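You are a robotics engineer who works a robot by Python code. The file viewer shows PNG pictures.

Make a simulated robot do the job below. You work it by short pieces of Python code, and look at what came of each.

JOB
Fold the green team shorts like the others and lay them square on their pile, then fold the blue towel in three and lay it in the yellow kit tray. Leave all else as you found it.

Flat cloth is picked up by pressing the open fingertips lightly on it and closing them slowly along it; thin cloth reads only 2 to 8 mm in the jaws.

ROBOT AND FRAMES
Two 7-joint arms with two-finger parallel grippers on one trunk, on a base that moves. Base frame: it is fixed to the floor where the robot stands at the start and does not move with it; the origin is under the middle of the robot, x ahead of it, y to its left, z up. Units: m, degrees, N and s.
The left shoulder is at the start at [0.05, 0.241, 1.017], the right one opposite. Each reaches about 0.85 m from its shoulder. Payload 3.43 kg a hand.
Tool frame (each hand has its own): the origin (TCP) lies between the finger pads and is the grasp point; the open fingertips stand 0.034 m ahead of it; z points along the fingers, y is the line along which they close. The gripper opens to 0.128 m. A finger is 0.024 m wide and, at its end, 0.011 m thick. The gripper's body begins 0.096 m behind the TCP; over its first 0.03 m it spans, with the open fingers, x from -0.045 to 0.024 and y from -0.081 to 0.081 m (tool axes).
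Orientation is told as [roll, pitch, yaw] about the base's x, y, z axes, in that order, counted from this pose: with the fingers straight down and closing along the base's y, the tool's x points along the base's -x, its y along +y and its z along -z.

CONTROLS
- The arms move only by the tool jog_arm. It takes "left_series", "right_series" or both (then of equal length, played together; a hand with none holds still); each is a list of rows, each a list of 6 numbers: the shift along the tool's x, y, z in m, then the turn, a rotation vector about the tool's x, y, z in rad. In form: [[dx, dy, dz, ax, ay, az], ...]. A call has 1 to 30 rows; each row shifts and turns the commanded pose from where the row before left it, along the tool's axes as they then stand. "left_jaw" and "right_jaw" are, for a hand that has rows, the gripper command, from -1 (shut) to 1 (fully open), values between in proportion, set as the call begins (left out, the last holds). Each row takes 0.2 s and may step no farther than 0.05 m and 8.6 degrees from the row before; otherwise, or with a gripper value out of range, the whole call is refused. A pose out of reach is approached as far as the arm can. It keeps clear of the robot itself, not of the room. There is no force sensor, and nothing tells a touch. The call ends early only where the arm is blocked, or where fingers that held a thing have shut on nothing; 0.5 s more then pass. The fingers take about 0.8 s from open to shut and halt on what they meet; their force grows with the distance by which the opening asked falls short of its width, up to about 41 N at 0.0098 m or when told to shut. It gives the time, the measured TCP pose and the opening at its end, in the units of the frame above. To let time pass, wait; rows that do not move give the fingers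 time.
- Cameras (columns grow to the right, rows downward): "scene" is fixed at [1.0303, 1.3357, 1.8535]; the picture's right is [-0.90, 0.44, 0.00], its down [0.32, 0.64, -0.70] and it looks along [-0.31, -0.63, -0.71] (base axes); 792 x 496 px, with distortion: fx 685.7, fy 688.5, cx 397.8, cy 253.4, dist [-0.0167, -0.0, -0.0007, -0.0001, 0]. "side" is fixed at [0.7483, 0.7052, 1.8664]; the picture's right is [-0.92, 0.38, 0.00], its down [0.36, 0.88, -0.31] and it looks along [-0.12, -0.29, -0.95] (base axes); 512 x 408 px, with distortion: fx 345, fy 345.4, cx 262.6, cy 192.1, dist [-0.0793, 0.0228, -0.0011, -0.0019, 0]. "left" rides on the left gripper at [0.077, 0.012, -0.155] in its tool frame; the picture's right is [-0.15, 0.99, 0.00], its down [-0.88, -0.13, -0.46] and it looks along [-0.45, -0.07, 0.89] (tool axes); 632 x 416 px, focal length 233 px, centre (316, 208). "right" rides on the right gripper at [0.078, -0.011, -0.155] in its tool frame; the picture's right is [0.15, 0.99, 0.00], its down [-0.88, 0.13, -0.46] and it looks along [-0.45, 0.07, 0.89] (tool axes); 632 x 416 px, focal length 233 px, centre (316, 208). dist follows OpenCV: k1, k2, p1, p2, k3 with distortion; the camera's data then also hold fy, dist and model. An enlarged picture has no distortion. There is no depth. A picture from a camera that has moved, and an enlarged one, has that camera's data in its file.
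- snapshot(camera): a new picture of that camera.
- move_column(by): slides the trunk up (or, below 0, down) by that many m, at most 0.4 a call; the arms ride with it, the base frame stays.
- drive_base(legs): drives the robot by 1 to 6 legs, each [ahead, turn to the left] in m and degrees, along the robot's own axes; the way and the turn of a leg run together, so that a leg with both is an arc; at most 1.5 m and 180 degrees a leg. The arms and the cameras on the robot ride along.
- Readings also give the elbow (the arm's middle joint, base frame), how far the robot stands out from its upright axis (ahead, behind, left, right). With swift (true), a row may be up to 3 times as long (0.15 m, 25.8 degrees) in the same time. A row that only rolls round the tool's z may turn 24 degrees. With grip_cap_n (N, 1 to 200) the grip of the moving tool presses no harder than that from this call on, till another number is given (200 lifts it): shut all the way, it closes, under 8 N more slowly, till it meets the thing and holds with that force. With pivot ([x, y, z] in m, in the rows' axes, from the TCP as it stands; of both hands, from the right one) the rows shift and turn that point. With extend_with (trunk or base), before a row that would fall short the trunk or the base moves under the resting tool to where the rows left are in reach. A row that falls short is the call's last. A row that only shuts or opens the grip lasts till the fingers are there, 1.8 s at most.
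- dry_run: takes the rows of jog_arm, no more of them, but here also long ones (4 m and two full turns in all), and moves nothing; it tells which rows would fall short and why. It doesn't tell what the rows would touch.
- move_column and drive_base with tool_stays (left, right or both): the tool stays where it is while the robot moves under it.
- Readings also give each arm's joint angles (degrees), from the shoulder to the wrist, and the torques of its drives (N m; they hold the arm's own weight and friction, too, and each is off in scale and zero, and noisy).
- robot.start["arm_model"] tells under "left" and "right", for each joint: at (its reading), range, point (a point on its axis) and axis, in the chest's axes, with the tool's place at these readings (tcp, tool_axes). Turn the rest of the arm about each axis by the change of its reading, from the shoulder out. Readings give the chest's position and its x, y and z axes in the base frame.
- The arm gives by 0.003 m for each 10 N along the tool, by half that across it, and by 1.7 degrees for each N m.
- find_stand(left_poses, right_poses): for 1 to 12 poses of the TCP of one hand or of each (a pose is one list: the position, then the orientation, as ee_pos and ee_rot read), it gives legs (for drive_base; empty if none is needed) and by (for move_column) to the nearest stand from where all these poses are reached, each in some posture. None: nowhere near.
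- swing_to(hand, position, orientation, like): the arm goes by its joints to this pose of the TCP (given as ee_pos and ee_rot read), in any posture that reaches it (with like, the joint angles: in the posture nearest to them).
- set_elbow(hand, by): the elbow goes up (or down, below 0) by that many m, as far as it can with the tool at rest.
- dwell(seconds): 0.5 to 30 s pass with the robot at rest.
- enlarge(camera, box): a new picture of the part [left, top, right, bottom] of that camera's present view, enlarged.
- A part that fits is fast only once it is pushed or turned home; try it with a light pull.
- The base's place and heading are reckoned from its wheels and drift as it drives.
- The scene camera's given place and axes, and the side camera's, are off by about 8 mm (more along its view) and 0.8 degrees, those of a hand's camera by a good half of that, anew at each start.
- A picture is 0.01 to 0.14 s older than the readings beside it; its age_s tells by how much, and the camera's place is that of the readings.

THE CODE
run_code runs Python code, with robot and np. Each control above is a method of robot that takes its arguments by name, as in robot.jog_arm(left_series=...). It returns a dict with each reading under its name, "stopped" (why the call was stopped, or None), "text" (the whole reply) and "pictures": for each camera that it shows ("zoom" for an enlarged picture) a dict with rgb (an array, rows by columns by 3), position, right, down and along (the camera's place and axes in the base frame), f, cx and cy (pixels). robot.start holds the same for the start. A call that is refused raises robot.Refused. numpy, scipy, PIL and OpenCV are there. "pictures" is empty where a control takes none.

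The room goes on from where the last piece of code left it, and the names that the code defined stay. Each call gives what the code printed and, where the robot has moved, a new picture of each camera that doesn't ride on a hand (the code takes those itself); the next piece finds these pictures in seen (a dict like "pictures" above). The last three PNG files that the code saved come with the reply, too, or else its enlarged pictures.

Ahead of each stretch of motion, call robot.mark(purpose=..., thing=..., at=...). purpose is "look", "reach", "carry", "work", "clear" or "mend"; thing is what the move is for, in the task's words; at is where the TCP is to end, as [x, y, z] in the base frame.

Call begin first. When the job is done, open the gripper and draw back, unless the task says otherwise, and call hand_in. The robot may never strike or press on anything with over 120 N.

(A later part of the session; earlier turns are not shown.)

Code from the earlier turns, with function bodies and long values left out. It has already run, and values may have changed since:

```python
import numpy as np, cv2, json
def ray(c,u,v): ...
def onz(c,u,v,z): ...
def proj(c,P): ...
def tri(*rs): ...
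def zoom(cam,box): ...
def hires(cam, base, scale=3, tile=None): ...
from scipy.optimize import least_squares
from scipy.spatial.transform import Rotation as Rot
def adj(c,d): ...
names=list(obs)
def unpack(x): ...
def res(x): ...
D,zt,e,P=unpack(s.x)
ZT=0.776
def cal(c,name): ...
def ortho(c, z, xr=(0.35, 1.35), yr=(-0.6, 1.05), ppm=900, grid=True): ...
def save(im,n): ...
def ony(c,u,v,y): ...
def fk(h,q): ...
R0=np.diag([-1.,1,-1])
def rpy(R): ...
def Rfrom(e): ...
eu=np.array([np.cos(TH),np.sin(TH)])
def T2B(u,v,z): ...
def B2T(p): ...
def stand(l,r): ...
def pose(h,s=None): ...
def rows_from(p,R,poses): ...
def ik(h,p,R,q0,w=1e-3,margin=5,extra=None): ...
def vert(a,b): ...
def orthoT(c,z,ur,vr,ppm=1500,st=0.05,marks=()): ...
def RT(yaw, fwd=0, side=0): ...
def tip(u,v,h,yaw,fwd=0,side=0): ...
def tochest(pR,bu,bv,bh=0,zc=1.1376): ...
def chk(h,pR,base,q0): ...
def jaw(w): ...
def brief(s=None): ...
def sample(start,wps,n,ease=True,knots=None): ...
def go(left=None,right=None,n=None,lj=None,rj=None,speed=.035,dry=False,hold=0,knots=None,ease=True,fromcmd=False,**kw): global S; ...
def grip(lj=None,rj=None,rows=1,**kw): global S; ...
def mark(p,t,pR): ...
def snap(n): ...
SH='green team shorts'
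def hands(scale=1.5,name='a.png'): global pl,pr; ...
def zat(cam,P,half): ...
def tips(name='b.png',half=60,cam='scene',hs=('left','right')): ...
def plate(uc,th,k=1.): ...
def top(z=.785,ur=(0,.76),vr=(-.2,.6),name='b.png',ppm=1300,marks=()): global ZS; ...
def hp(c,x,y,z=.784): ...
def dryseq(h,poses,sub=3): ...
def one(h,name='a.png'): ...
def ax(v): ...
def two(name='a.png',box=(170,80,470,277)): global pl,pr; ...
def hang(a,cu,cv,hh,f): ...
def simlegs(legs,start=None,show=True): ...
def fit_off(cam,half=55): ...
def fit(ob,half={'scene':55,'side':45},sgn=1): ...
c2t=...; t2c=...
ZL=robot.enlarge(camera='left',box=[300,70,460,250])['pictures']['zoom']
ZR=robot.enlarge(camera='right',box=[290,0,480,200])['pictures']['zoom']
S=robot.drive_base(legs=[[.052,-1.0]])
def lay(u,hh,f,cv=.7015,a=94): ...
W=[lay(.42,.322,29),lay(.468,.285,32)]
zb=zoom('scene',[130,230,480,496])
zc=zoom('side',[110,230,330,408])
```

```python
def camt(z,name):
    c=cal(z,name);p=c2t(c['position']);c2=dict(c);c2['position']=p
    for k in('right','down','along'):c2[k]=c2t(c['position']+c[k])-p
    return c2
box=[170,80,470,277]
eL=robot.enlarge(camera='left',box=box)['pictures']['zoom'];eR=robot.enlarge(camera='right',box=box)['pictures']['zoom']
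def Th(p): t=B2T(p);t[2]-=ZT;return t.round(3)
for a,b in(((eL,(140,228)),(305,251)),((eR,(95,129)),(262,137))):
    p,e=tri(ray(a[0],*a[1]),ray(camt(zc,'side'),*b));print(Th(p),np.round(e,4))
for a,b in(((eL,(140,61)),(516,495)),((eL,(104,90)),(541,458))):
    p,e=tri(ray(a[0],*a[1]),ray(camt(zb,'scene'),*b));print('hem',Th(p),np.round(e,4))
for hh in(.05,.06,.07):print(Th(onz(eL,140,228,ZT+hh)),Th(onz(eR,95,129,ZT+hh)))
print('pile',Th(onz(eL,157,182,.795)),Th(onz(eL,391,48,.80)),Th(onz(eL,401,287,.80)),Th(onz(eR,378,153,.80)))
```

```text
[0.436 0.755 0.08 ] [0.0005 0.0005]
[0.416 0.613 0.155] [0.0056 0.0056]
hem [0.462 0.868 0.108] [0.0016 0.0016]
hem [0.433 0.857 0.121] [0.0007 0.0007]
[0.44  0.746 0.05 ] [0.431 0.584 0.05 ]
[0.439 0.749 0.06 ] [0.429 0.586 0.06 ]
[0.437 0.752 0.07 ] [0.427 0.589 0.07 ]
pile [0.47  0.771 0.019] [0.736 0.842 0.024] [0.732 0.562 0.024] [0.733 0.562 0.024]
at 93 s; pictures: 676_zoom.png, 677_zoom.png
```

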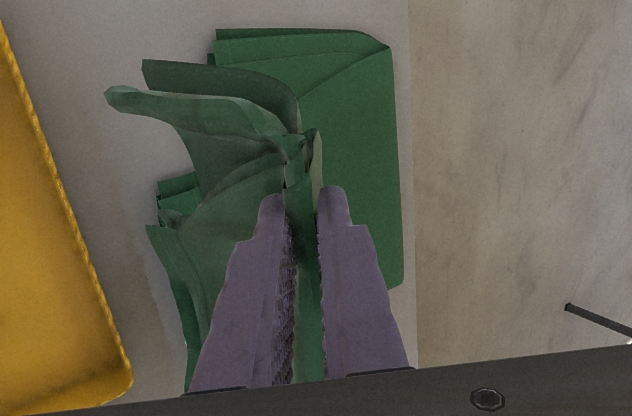

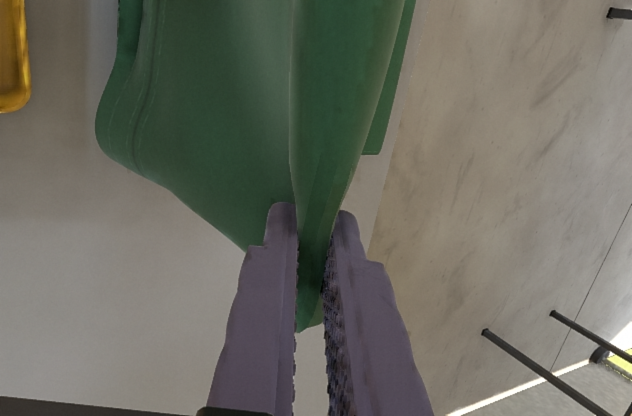

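```python
W=[lay(.515,.25,34),lay(.576,.199,38),lay(.635,.144,43),lay(.679,.096,46),lay(.699,.064,48)]
mark('carry',SH,W[-1][0])
go(left=[w[0] for w in W],right=[w[1] for w in W],n=18,fromcmd=True)
pl,pr=snap('left'),snap('right')
save(np.vstack([cv2.resize(p['rgb'][:330],None,fx=2,fy=2,interpolation=cv2.INTER_CUBIC) for p in(pl,pr)]),'a.png')
zb=zoom('scene',[90,300,400,496]);save(zb['rgb'],'b.png');top(ur=(.35,.78),vr=(.48,.95),ppm=2000,name='c.png',z=.81)
```

```text
rows 18
t 96.7 stopped None base [-0.115  0.667] 2.2 chest z 1.1387
  left tip [0.6976 0.8008 0.0648] rot [47.9, -0.1, -84.7] w 0.0103 q [79.2, 4.4, -93.0, 35.6, 51.7, -41.0, -40.4] tq [16.26, -0.15, 3.47, -0.53, -0.47, 0.28, -0.02]
  right tip [0.699  0.6018 0.0649] rot [47.9, -0.1, -84.7] w 0.0109 q [83.8, 2.8, -107.4, 37.3, -121.1, 40.1, -30.6] tq [18.42, 1.17, 1.53, -0.51, -0.29, -0.01, -0.02]
at 97 s; pictures: scene, side, a.png, b.png, c.png
```

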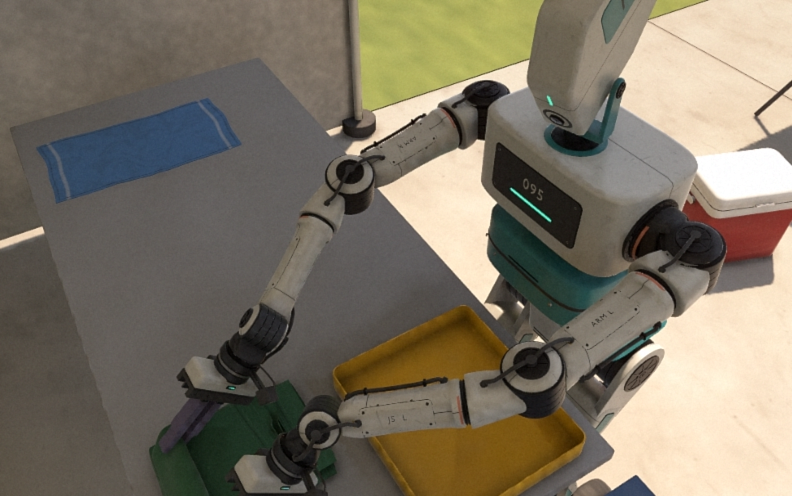

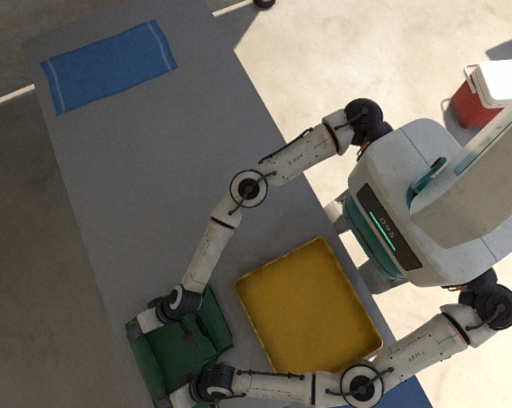

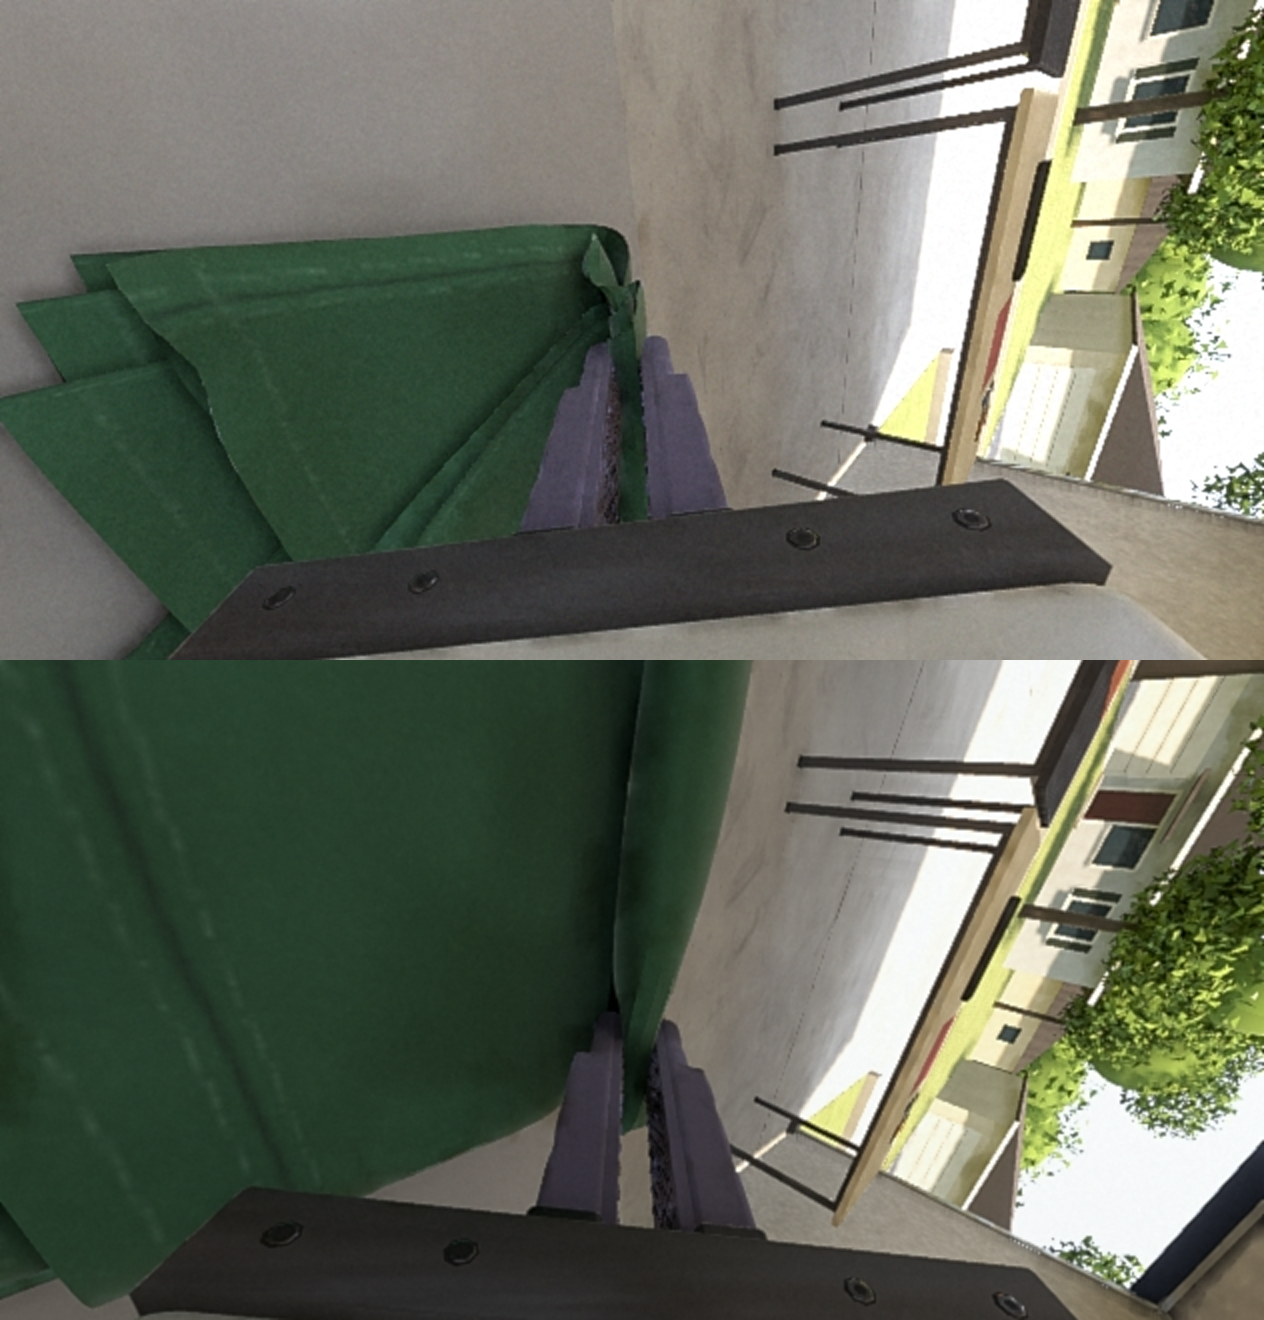

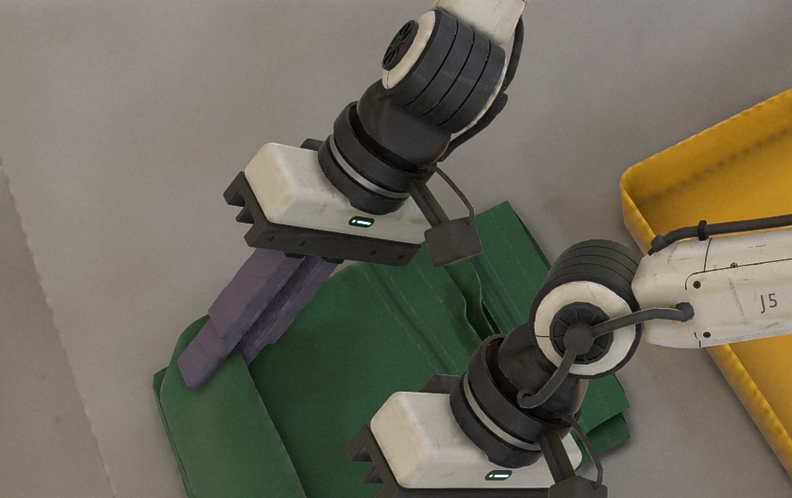

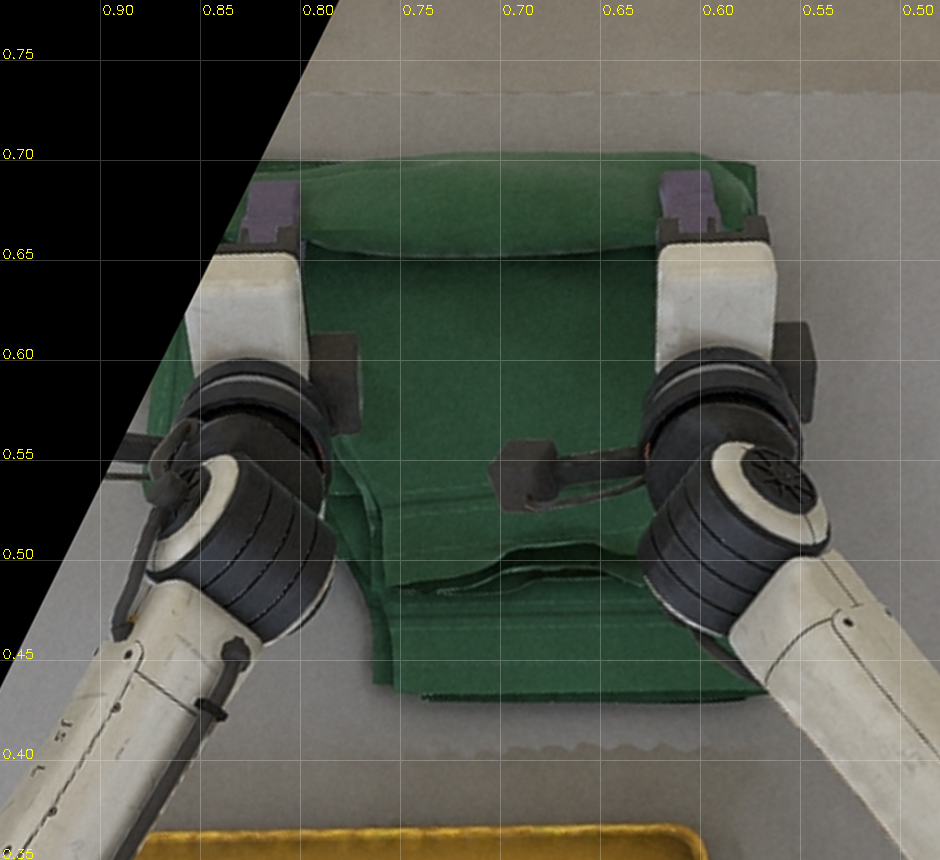

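```python
W=[lay(.662,.10,46),lay(.607,.15,43),lay(.545,.205,38),lay(.488,.262,35)]
mark('mend',SH,W[-1][0])
go(left=[w[0] for w in W],right=[w[1] for w in W],n=13,fromcmd=True)
W=[lay(.497,.24,35),lay(.545,.193,36),lay(.597,.138,38)]
mark('mend',SH,W[-1][0])
go(left=[w[0] for w in W],right=[w[1] for w in W],n=11,fromcmd=True,knots=[0,.25,.62,1])
pl,pr=snap('left'),snap('right')
save(np.vstack([cv2.resize(p['rgb'][:330],None,fx=2,fy=2,interpolation=cv2.INTER_CUBIC) for p in(pl,pr)]),'a.png')
zb=zoom('scene',[90,300,400,496]);save(zb['rgb'],'b.png');top(ur=(.35,.78),vr=(.48,.95),ppm=2000,name='c.png',z=.81)
```

```text
rows 13
t 99.8 stopped None base [-0.115  0.667] 2.2 chest z 1.1379
  left tip [0.4863 0.801  0.2624] rot [35.2, -0.3, -85.0] w 0.0103 q [103.4, 30.5, -85.4, 96.6, 71.1, -84.6, -25.0] tq [13.8, -0.23, 6.47, -1.7, -0.86, -0.05, -0.06]
  right tip [0.4884 0.602  0.2626] rot [35.1, 0.1, -84.7] w 0.0109 q [113.5, 25.5, -98.1, 95.2, -102.1, 78.6, -17.3] tq [14.74, 1.29, 5.05, -1.46, -0.54, 0.1, -0.07]
rows 11
t 102.5 stopped None base [-0.115  0.667] 2.2 chest z 1.1384
  left tip [0.5961 0.8007 0.1383] rot [37.8, 0.2, -85.0] w 0.0103 q [89.9, 20.8, -92.0, 72.4, 59.3, -65.2, -32.5] tq [16.03, 0.58, 6.02, -0.01, -0.74, 0.18, 0.05]
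  right tip [0.5976 0.6021 0.138 ] rot [38.0, -0.2, -84.9] w 0.0109 q [97.5, 17.1, -104.6, 72.4, -114.4, 61.5, -23.2] tq [18.28, 1.79, 4.58, 0.02, -0.43, -0.1, -0.03]
at 103 s; pictures: scene, side, a.png, b.png, c.png
```

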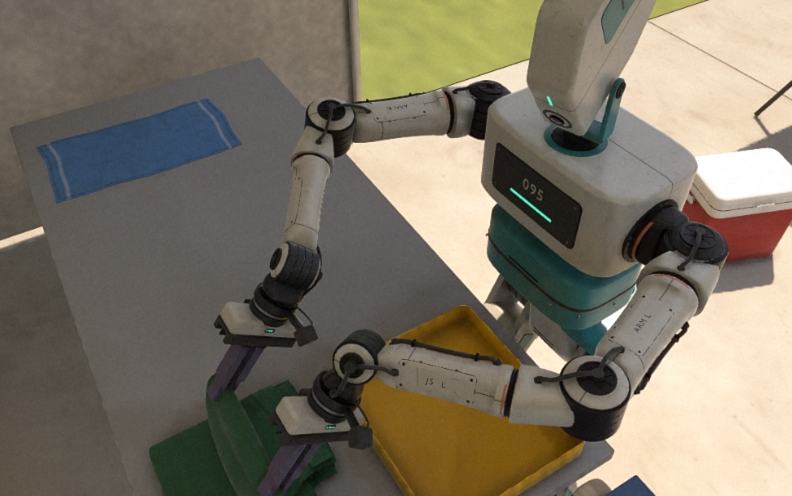

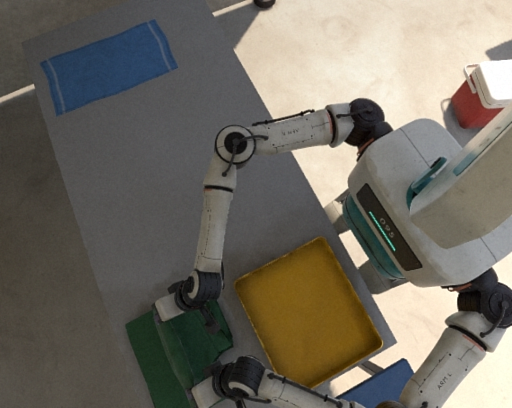

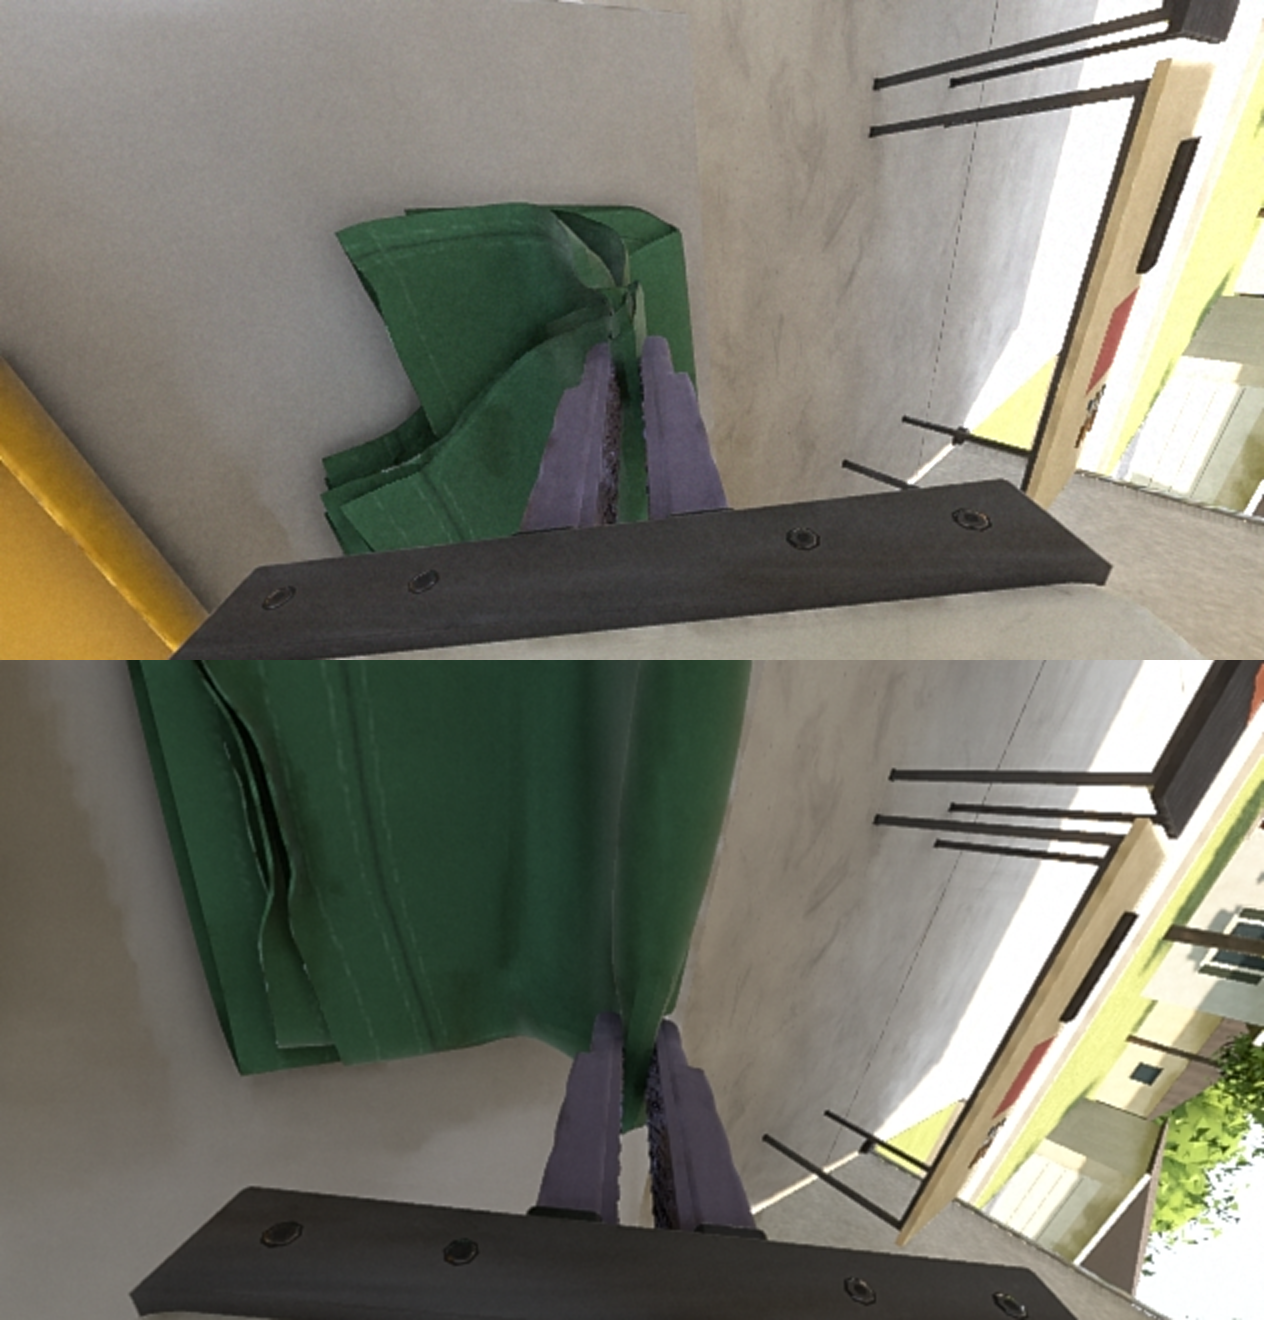

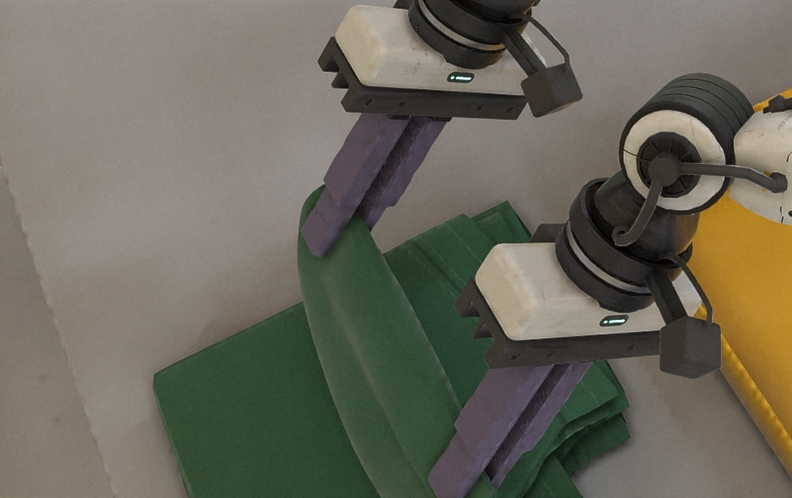

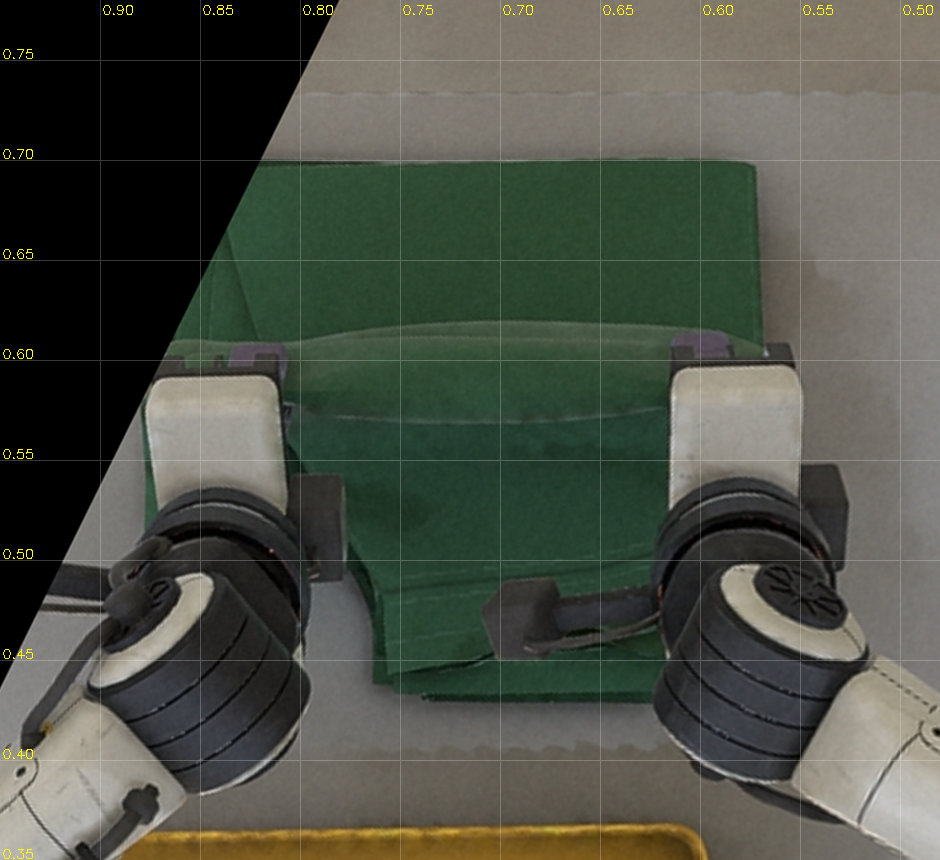

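```python
W=[lay(.635,.096,38),lay(.655,.066,38)]
mark('carry',SH,W[-1][0])
if go(left=[w[0] for w in W],right=[w[1] for w in W],n=6,fromcmd=True):
    W=[lay(.656,.068,38),lay(.648,.095,38),lay(.60,.17,34),lay(.54,.21,28)]
    mark('clear',SH,W[-1][0])
    go(left=[w[0] for w in W],right=[w[1] for w in W],n=12,fromcmd=True,lj=jaw(.06),rj=jaw(.06),knots=[0,.17,.36,.7,1])
pl,pr=snap('left'),snap('right')
save(np.vstack([cv2.resize(p['rgb'][:330],None,fx=2,fy=2,interpolation=cv2.INTER_CUBIC) for p in(pl,pr)]),'a.png')
zb=zoom('scene',[90,300,400,496]);save(zb['rgb'],'b.png');top(ur=(.35,.78),vr=(.48,.95),ppm=2000,name='c.png',z=.81)
```

```text
rows 6
t 104.2 stopped None base [-0.115  0.667] 2.2 chest z 1.1376
  left tip [0.6538 0.801  0.0668] rot [37.9, 0.1, -85.0] w 0.0103 q [83.0, 9.1, -93.5, 45.6, 61.6, -52.6, -43.9] tq [16.55, 0.19, 3.92, 0.26, -0.47, 0.17, 0.03]
  right tip [0.6556 0.6023 0.0667] rot [38.1, -0.2, -84.9] w 0.0109 q [87.7, 6.7, -105.7, 46.3, -111.7, 50.6, -35.3] tq [18.86, 1.24, 2.42, 0.41, -0.16, -0.16, 0.02]
rows 12
t 107.9 stopped None base [-0.115  0.667] 2.2 chest z 1.1371
  left tip [0.5389 0.8007 0.2103] rot [28.3, 0.1, -85.0] w 0.0595 q [98.4, 22.5, -87.1, 76.4, 73.6, -80.6, -36.8] tq [15.3, -0.74, 6.33, -0.56, -0.34, 0.2, -0.03]
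  right tip [0.5403 0.6019 0.2105] rot [28.1, 0.1, -84.7] w 0.0602 q [105.8, 19.2, -98.4, 75.9, -98.8, 75.6, -30.2] tq [16.54, 0.8, 4.84, -0.25, -0.07, -0.19, -0.16]
at 108 s; pictures: scene, side, a.png, b.png, c.png
```

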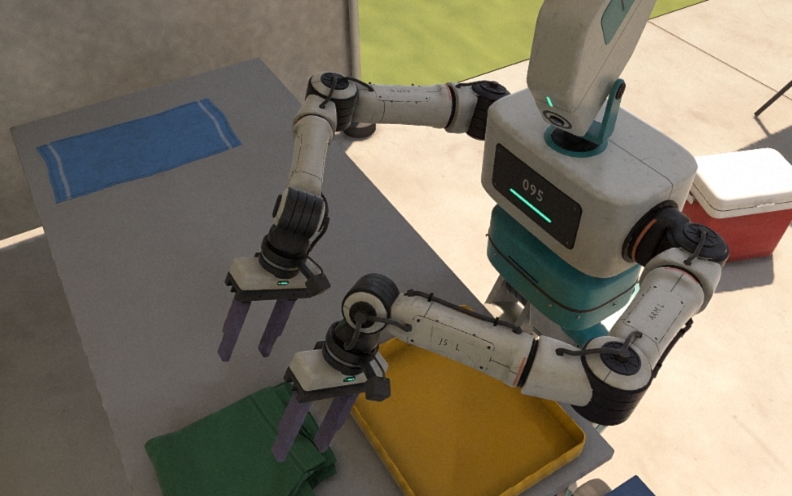

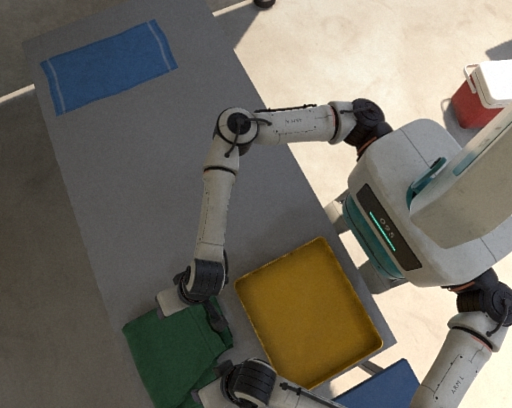

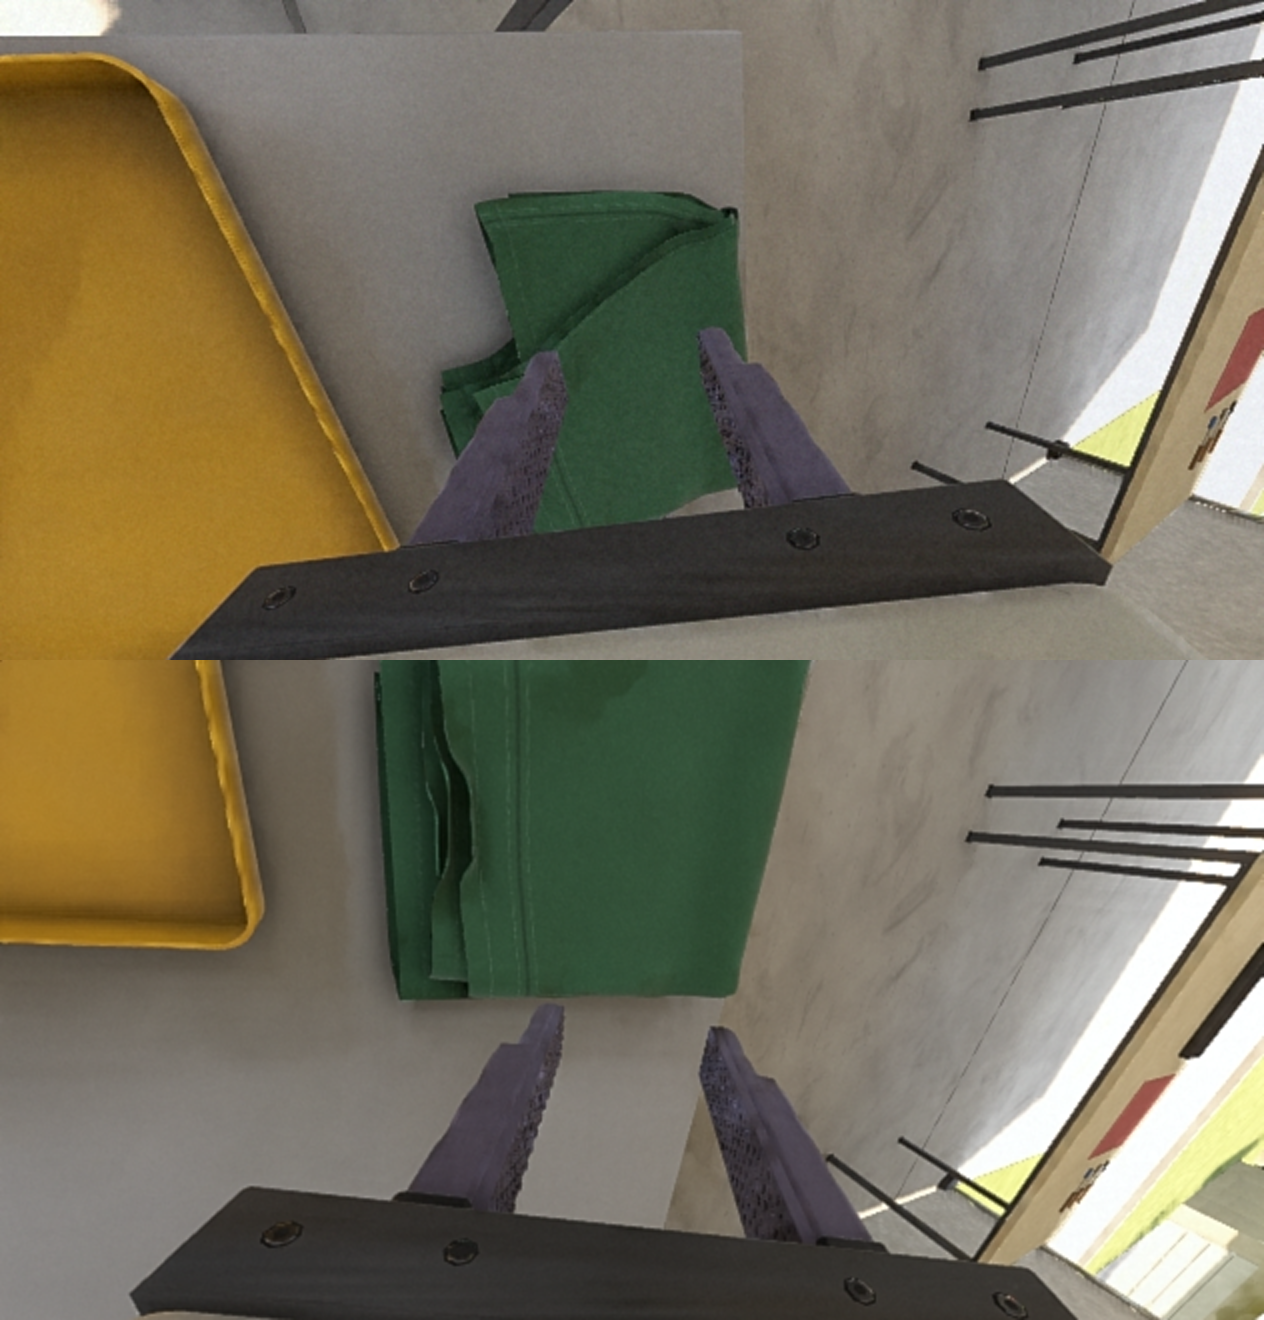

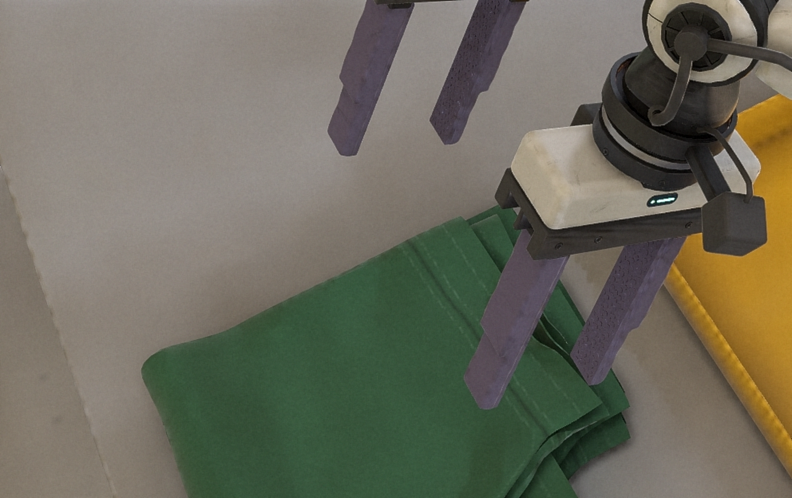

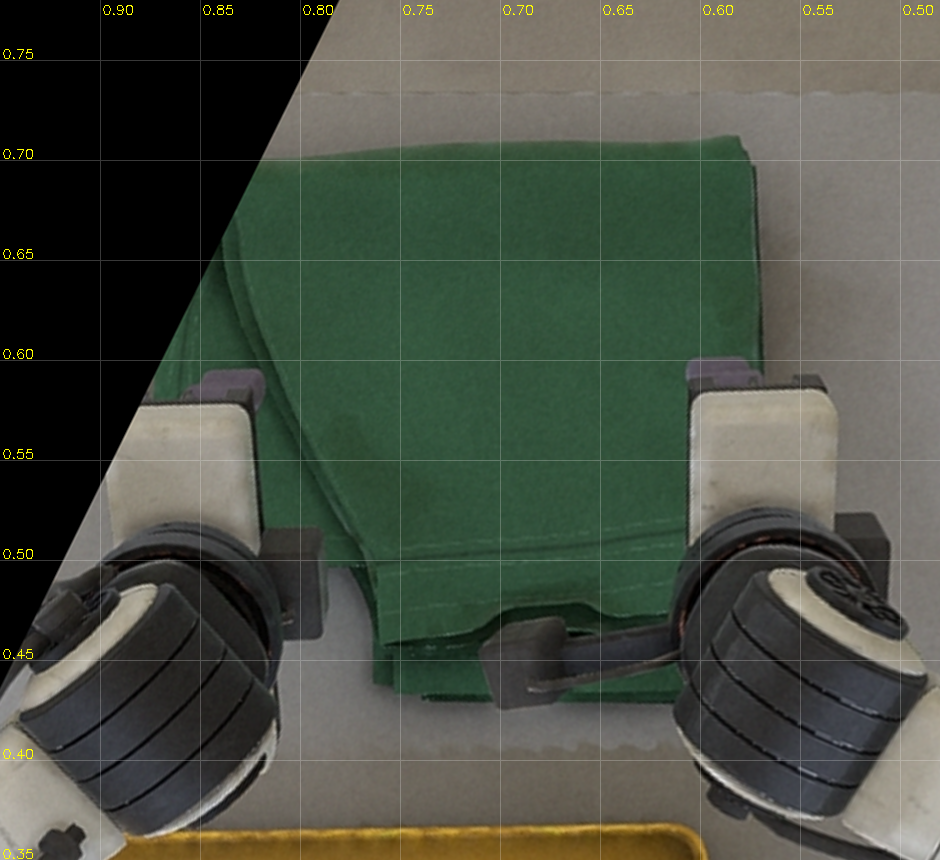

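```python
TW='blue towel'
def rel(ah,lat,hh,yaw=-90,f=0):
    x,y,hd=S['robot x, y, heading'];Rb=Rot.from_euler('z',hd,degrees=True)
    R=(Rb*Rot.from_euler('y',-f,degrees=True)*Rot.from_euler('z',yaw,degrees=True)).as_matrix()@R0
    return np.array([x,y,0])+Rb.apply([ah,lat,ZT+hh])-R[:,2]*.034,R
tl=rel(.50,.075,.16);tr=rel(.50,-.15,.16)
mark('clear',SH,tl)
go(left=[tl],right=[tr],n=8,fromcmd=True,lj=jaw(.046),rj=jaw(.046))
tb=t2c(np.r_[S['robot x, y, heading'][:2],0])
legs=[[-.27,87],[-.83,0],[.06,-90]]
p,hd=simlegs(legs,start=(tb[0],tb[1],S['robot x, y, heading'][2]+.7))
top(ur=(.35,.78),vr=(.48,.95),ppm=2000,name='c.png',z=.815)
```

```text
rows 8
t 110.0 stopped None base [-0.115  0.667] 2.2 chest z 1.1381
  left tip [0.3813 0.7608 0.16  ] rot [0.2, -0.2, -83.6] w 0.0455 q [95.6, 20.7, -85.6, 83.5, 94.4, -96.7, -26.9] tq [13.53, -0.12, 6.39, -0.59, -0.06, -0.01, -0.03]
  right tip [0.3903 0.5354 0.1603] rot [0.1, -0.2, -83.6] w 0.0463 q [103.6, 32.1, -97.0, 89.1, -78.6, 90.5, -33.5] tq [15.55, -0.06, 5.16, 0.59, 0.37, 0.06, -0.04]
(-0.27, 87) [-0.308  0.486] 89.9 nearest -0.026
(-0.83, 0) [-0.31  -0.344] 89.9 nearest -0.098
(0.06, -90) [-0.272 -0.306] -0.1 nearest -0.086
at 110 s; pictures: scene, side, c.png
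```

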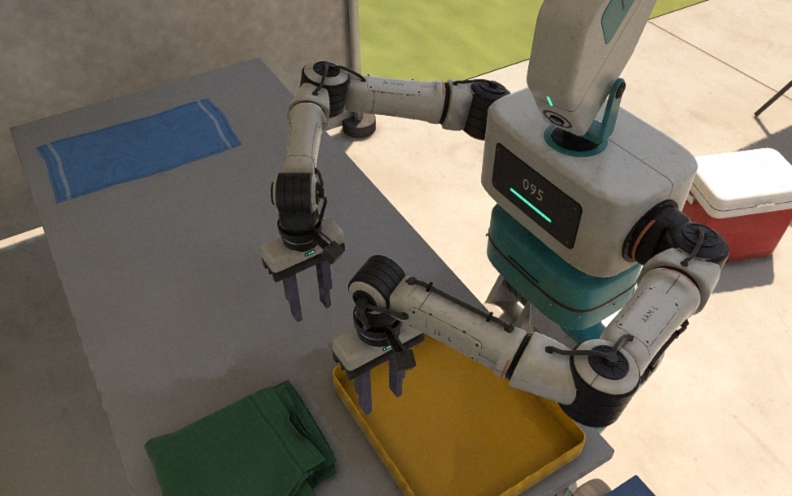

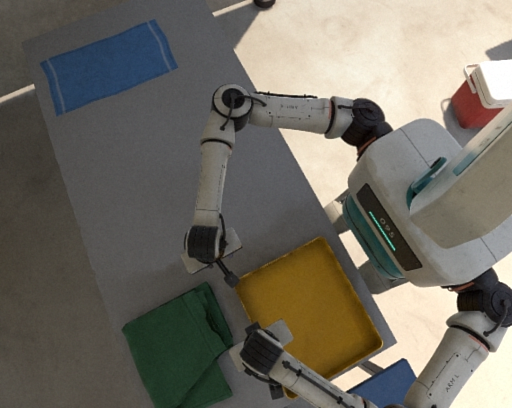

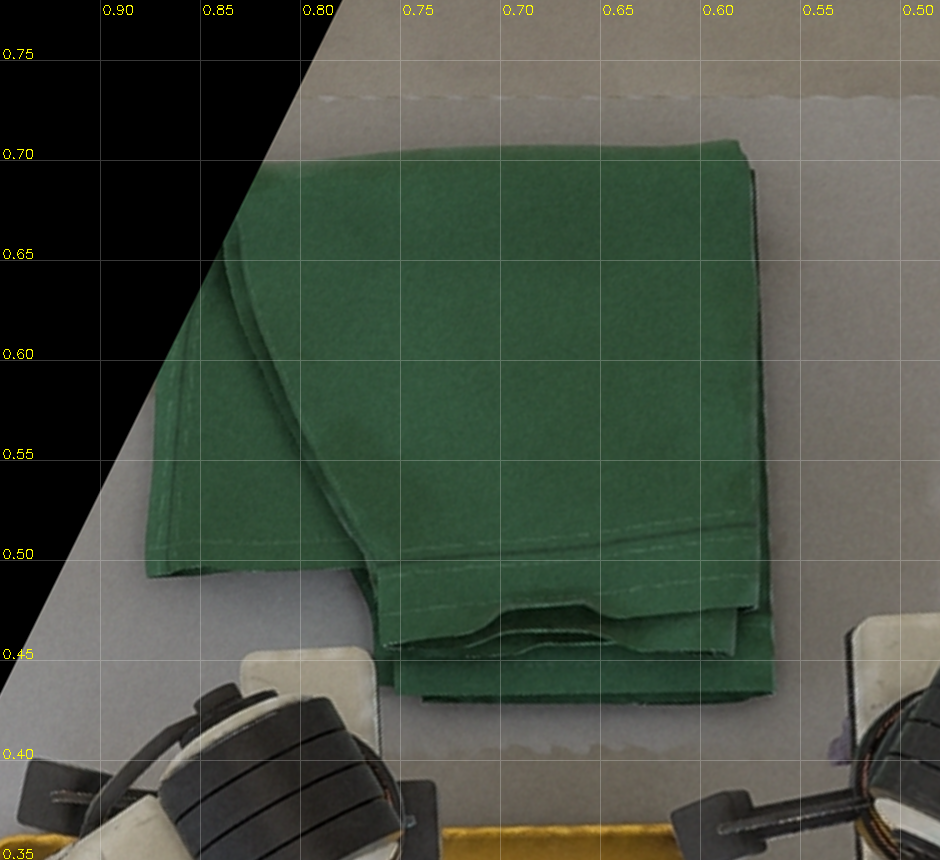

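```python
legs=[[-.06,5],[-.21,82],[-.85,0],[.075,-90]]
p,hd=simlegs(legs,start=(tb[0],tb[1],S['robot x, y, heading'][2]+.7))
mark('reach',TW,T2B(.26,-.225,ZT+.19))
S=robot.drive_base(legs=legs);brief()
CMD={h:pose(h) for h in('left','right')}
pl,pr=snap('left'),snap('right')
save(np.vstack([cv2.resize(p['rgb'][:330],None,fx=2,fy=2,interpolation=cv2.INTER_CUBIC) for p in(pl,pr)]),'a.png')
save(fit_off('scene'),'b.png')
```

```text
(-0.06, 5) [-0.199  0.658] 7.9 nearest -0.025
(-0.21, 82) [-0.326  0.513] 89.9 nearest -0.075
(-0.85, 0) [-0.328 -0.337] 89.9 nearest -0.116
(0.075, -90) [-0.28 -0.29] -0.1 nearest -0.103
t 122.4 stopped None base [-0.296 -0.284] -3.0 chest z 1.1381
  left tip [ 0.2077 -0.2337  0.1607] rot [0.0, -0.1, -88.7] w 0.0455 q [95.5, 20.5, -85.4, 83.0, 94.4, -97.0, -27.2] tq [13.61, 0.22, 6.17, 0.02, 0.01, 0.06, 0.02]
  right tip [ 0.1968 -0.4585  0.16  ] rot [0.1, -0.2, -88.6] w 0.0463 q [103.5, 32.0, -97.0, 89.1, -78.8, 90.5, -33.5] tq [14.73, 0.08, 4.57, 0.57, 0.24, 0.02, -0.02]
at 122 s; pictures: scene, side, a.png, b.png
```

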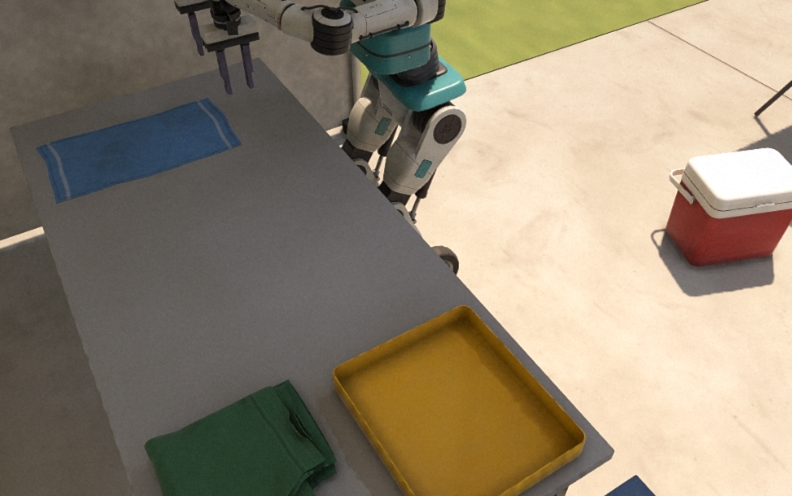

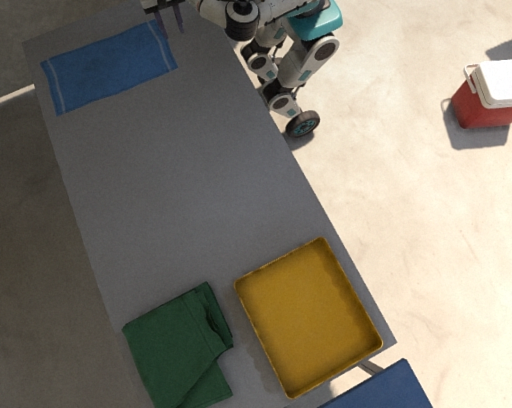

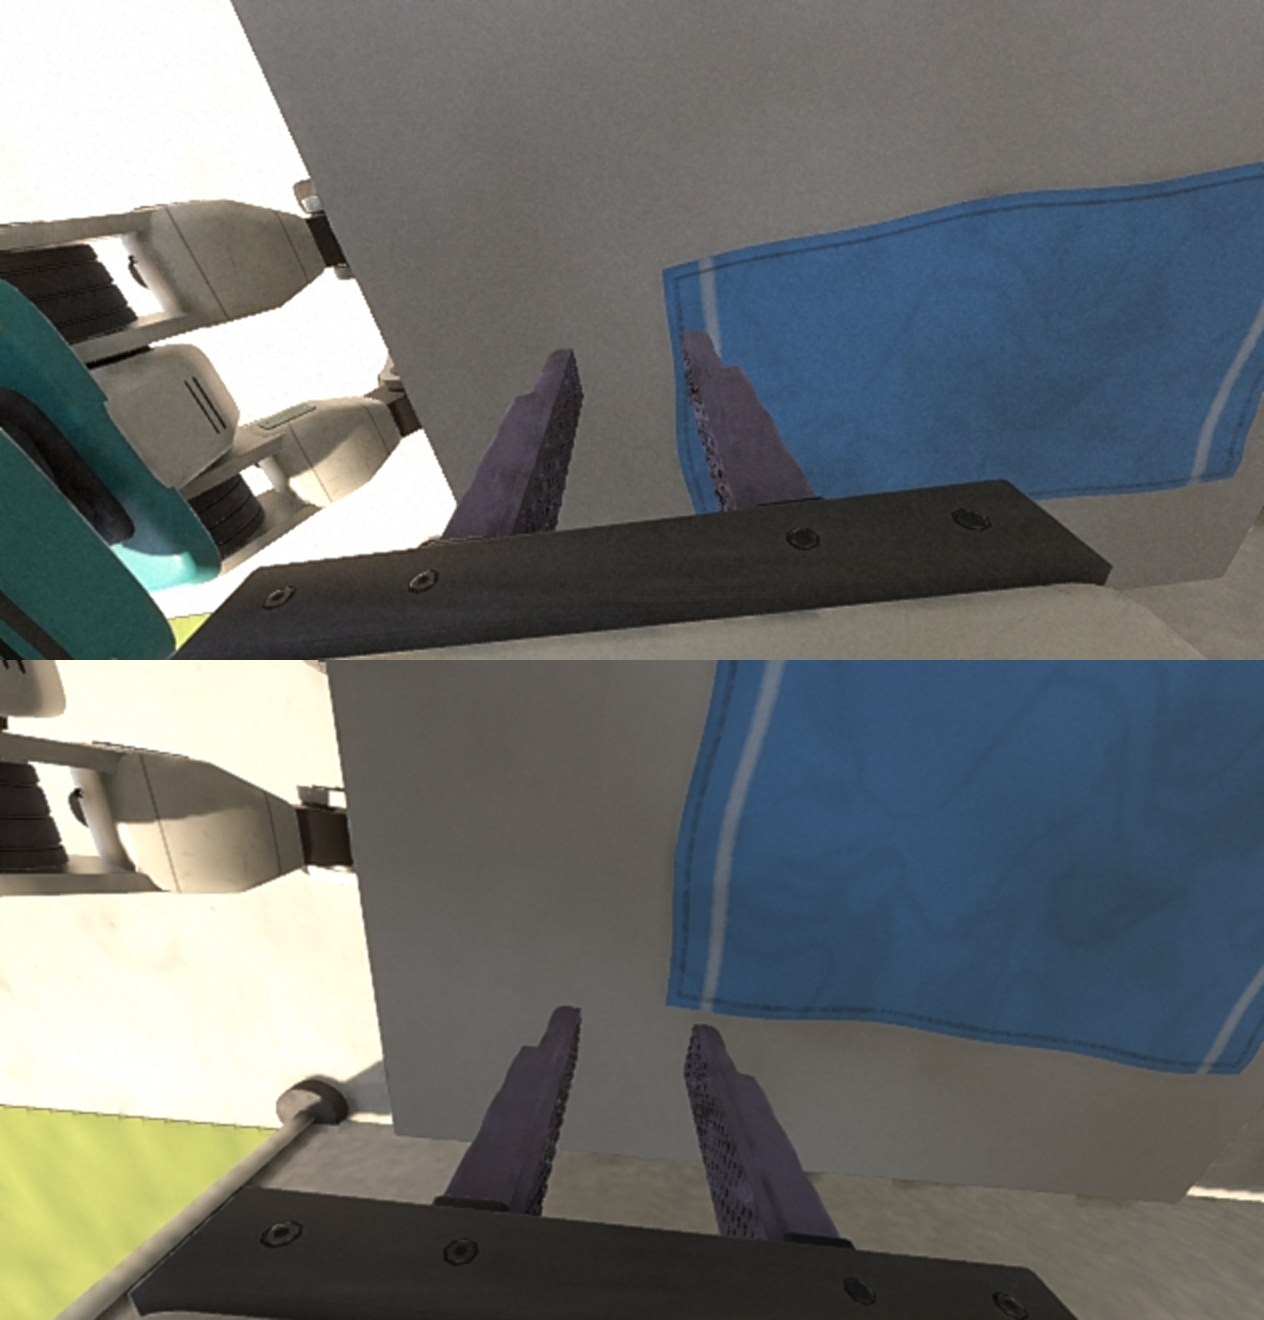

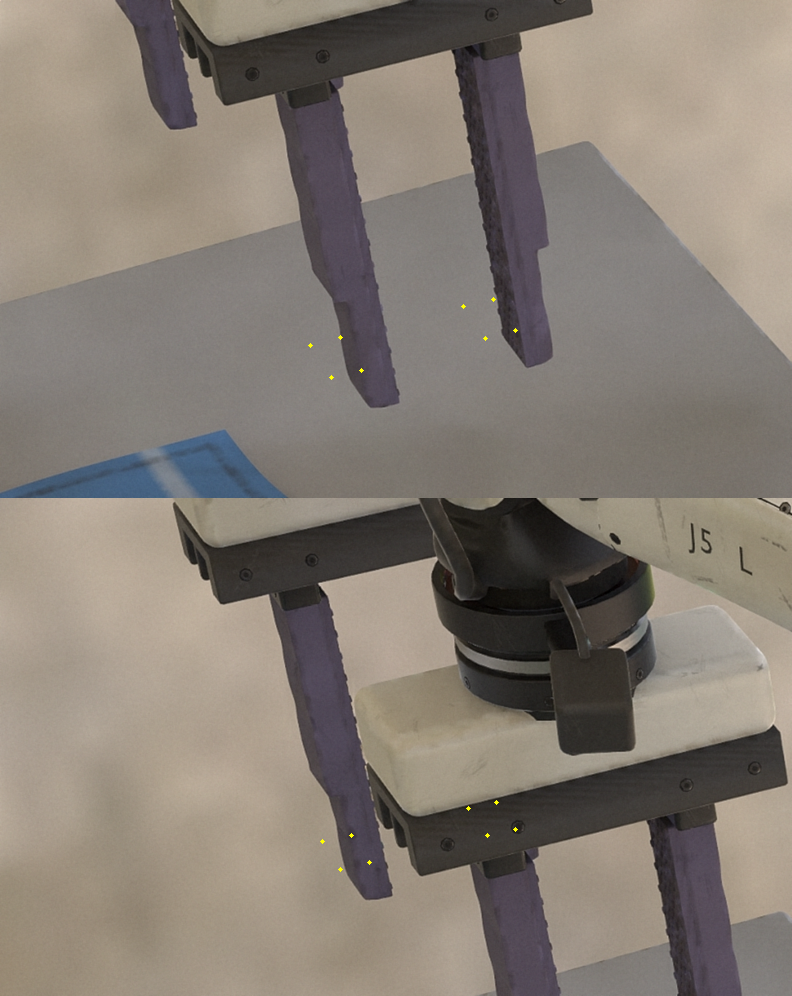

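```python
z=.781
print('L tw4',hp(pl,663,270,z),'tw1',hp(pl,1234,477,z),'edge',hp(pl,232,0,z),hp(pl,455,500,z),'farcorner',hp(pl,1224,577,z))
print('R tw3',hp(pr,666,344,z),'tw1',hp(pr,1242,413,z),'edge',hp(pr,328,0,z),'corner',hp(pr,394,474,z),'farcorner',hp(pr,1181,541,z))
save(np.hstack([orthoT(pl,z,(-.05,.8),(-.68,-.1),1100),orthoT(pr,z,(-.05,.8),(-.68,-.1),1100)]),'a.png')
```

```text
L tw4 [ 0.2328 -0.2191] tw1 [ 0.702  -0.4963] edge [ 0.0173 -0.0237] [ 0.0117 -0.3826] farcorner [ 0.7385 -0.6281]
R tw3 [ 0.2248 -0.4917] tw1 [ 0.7074 -0.5051] edge [ 0.0075 -0.3081] corner [ 4.000e-04 -6.338e-01] farcorner [ 0.7447 -0.6405]
at 122 s; pictures: a.png
```

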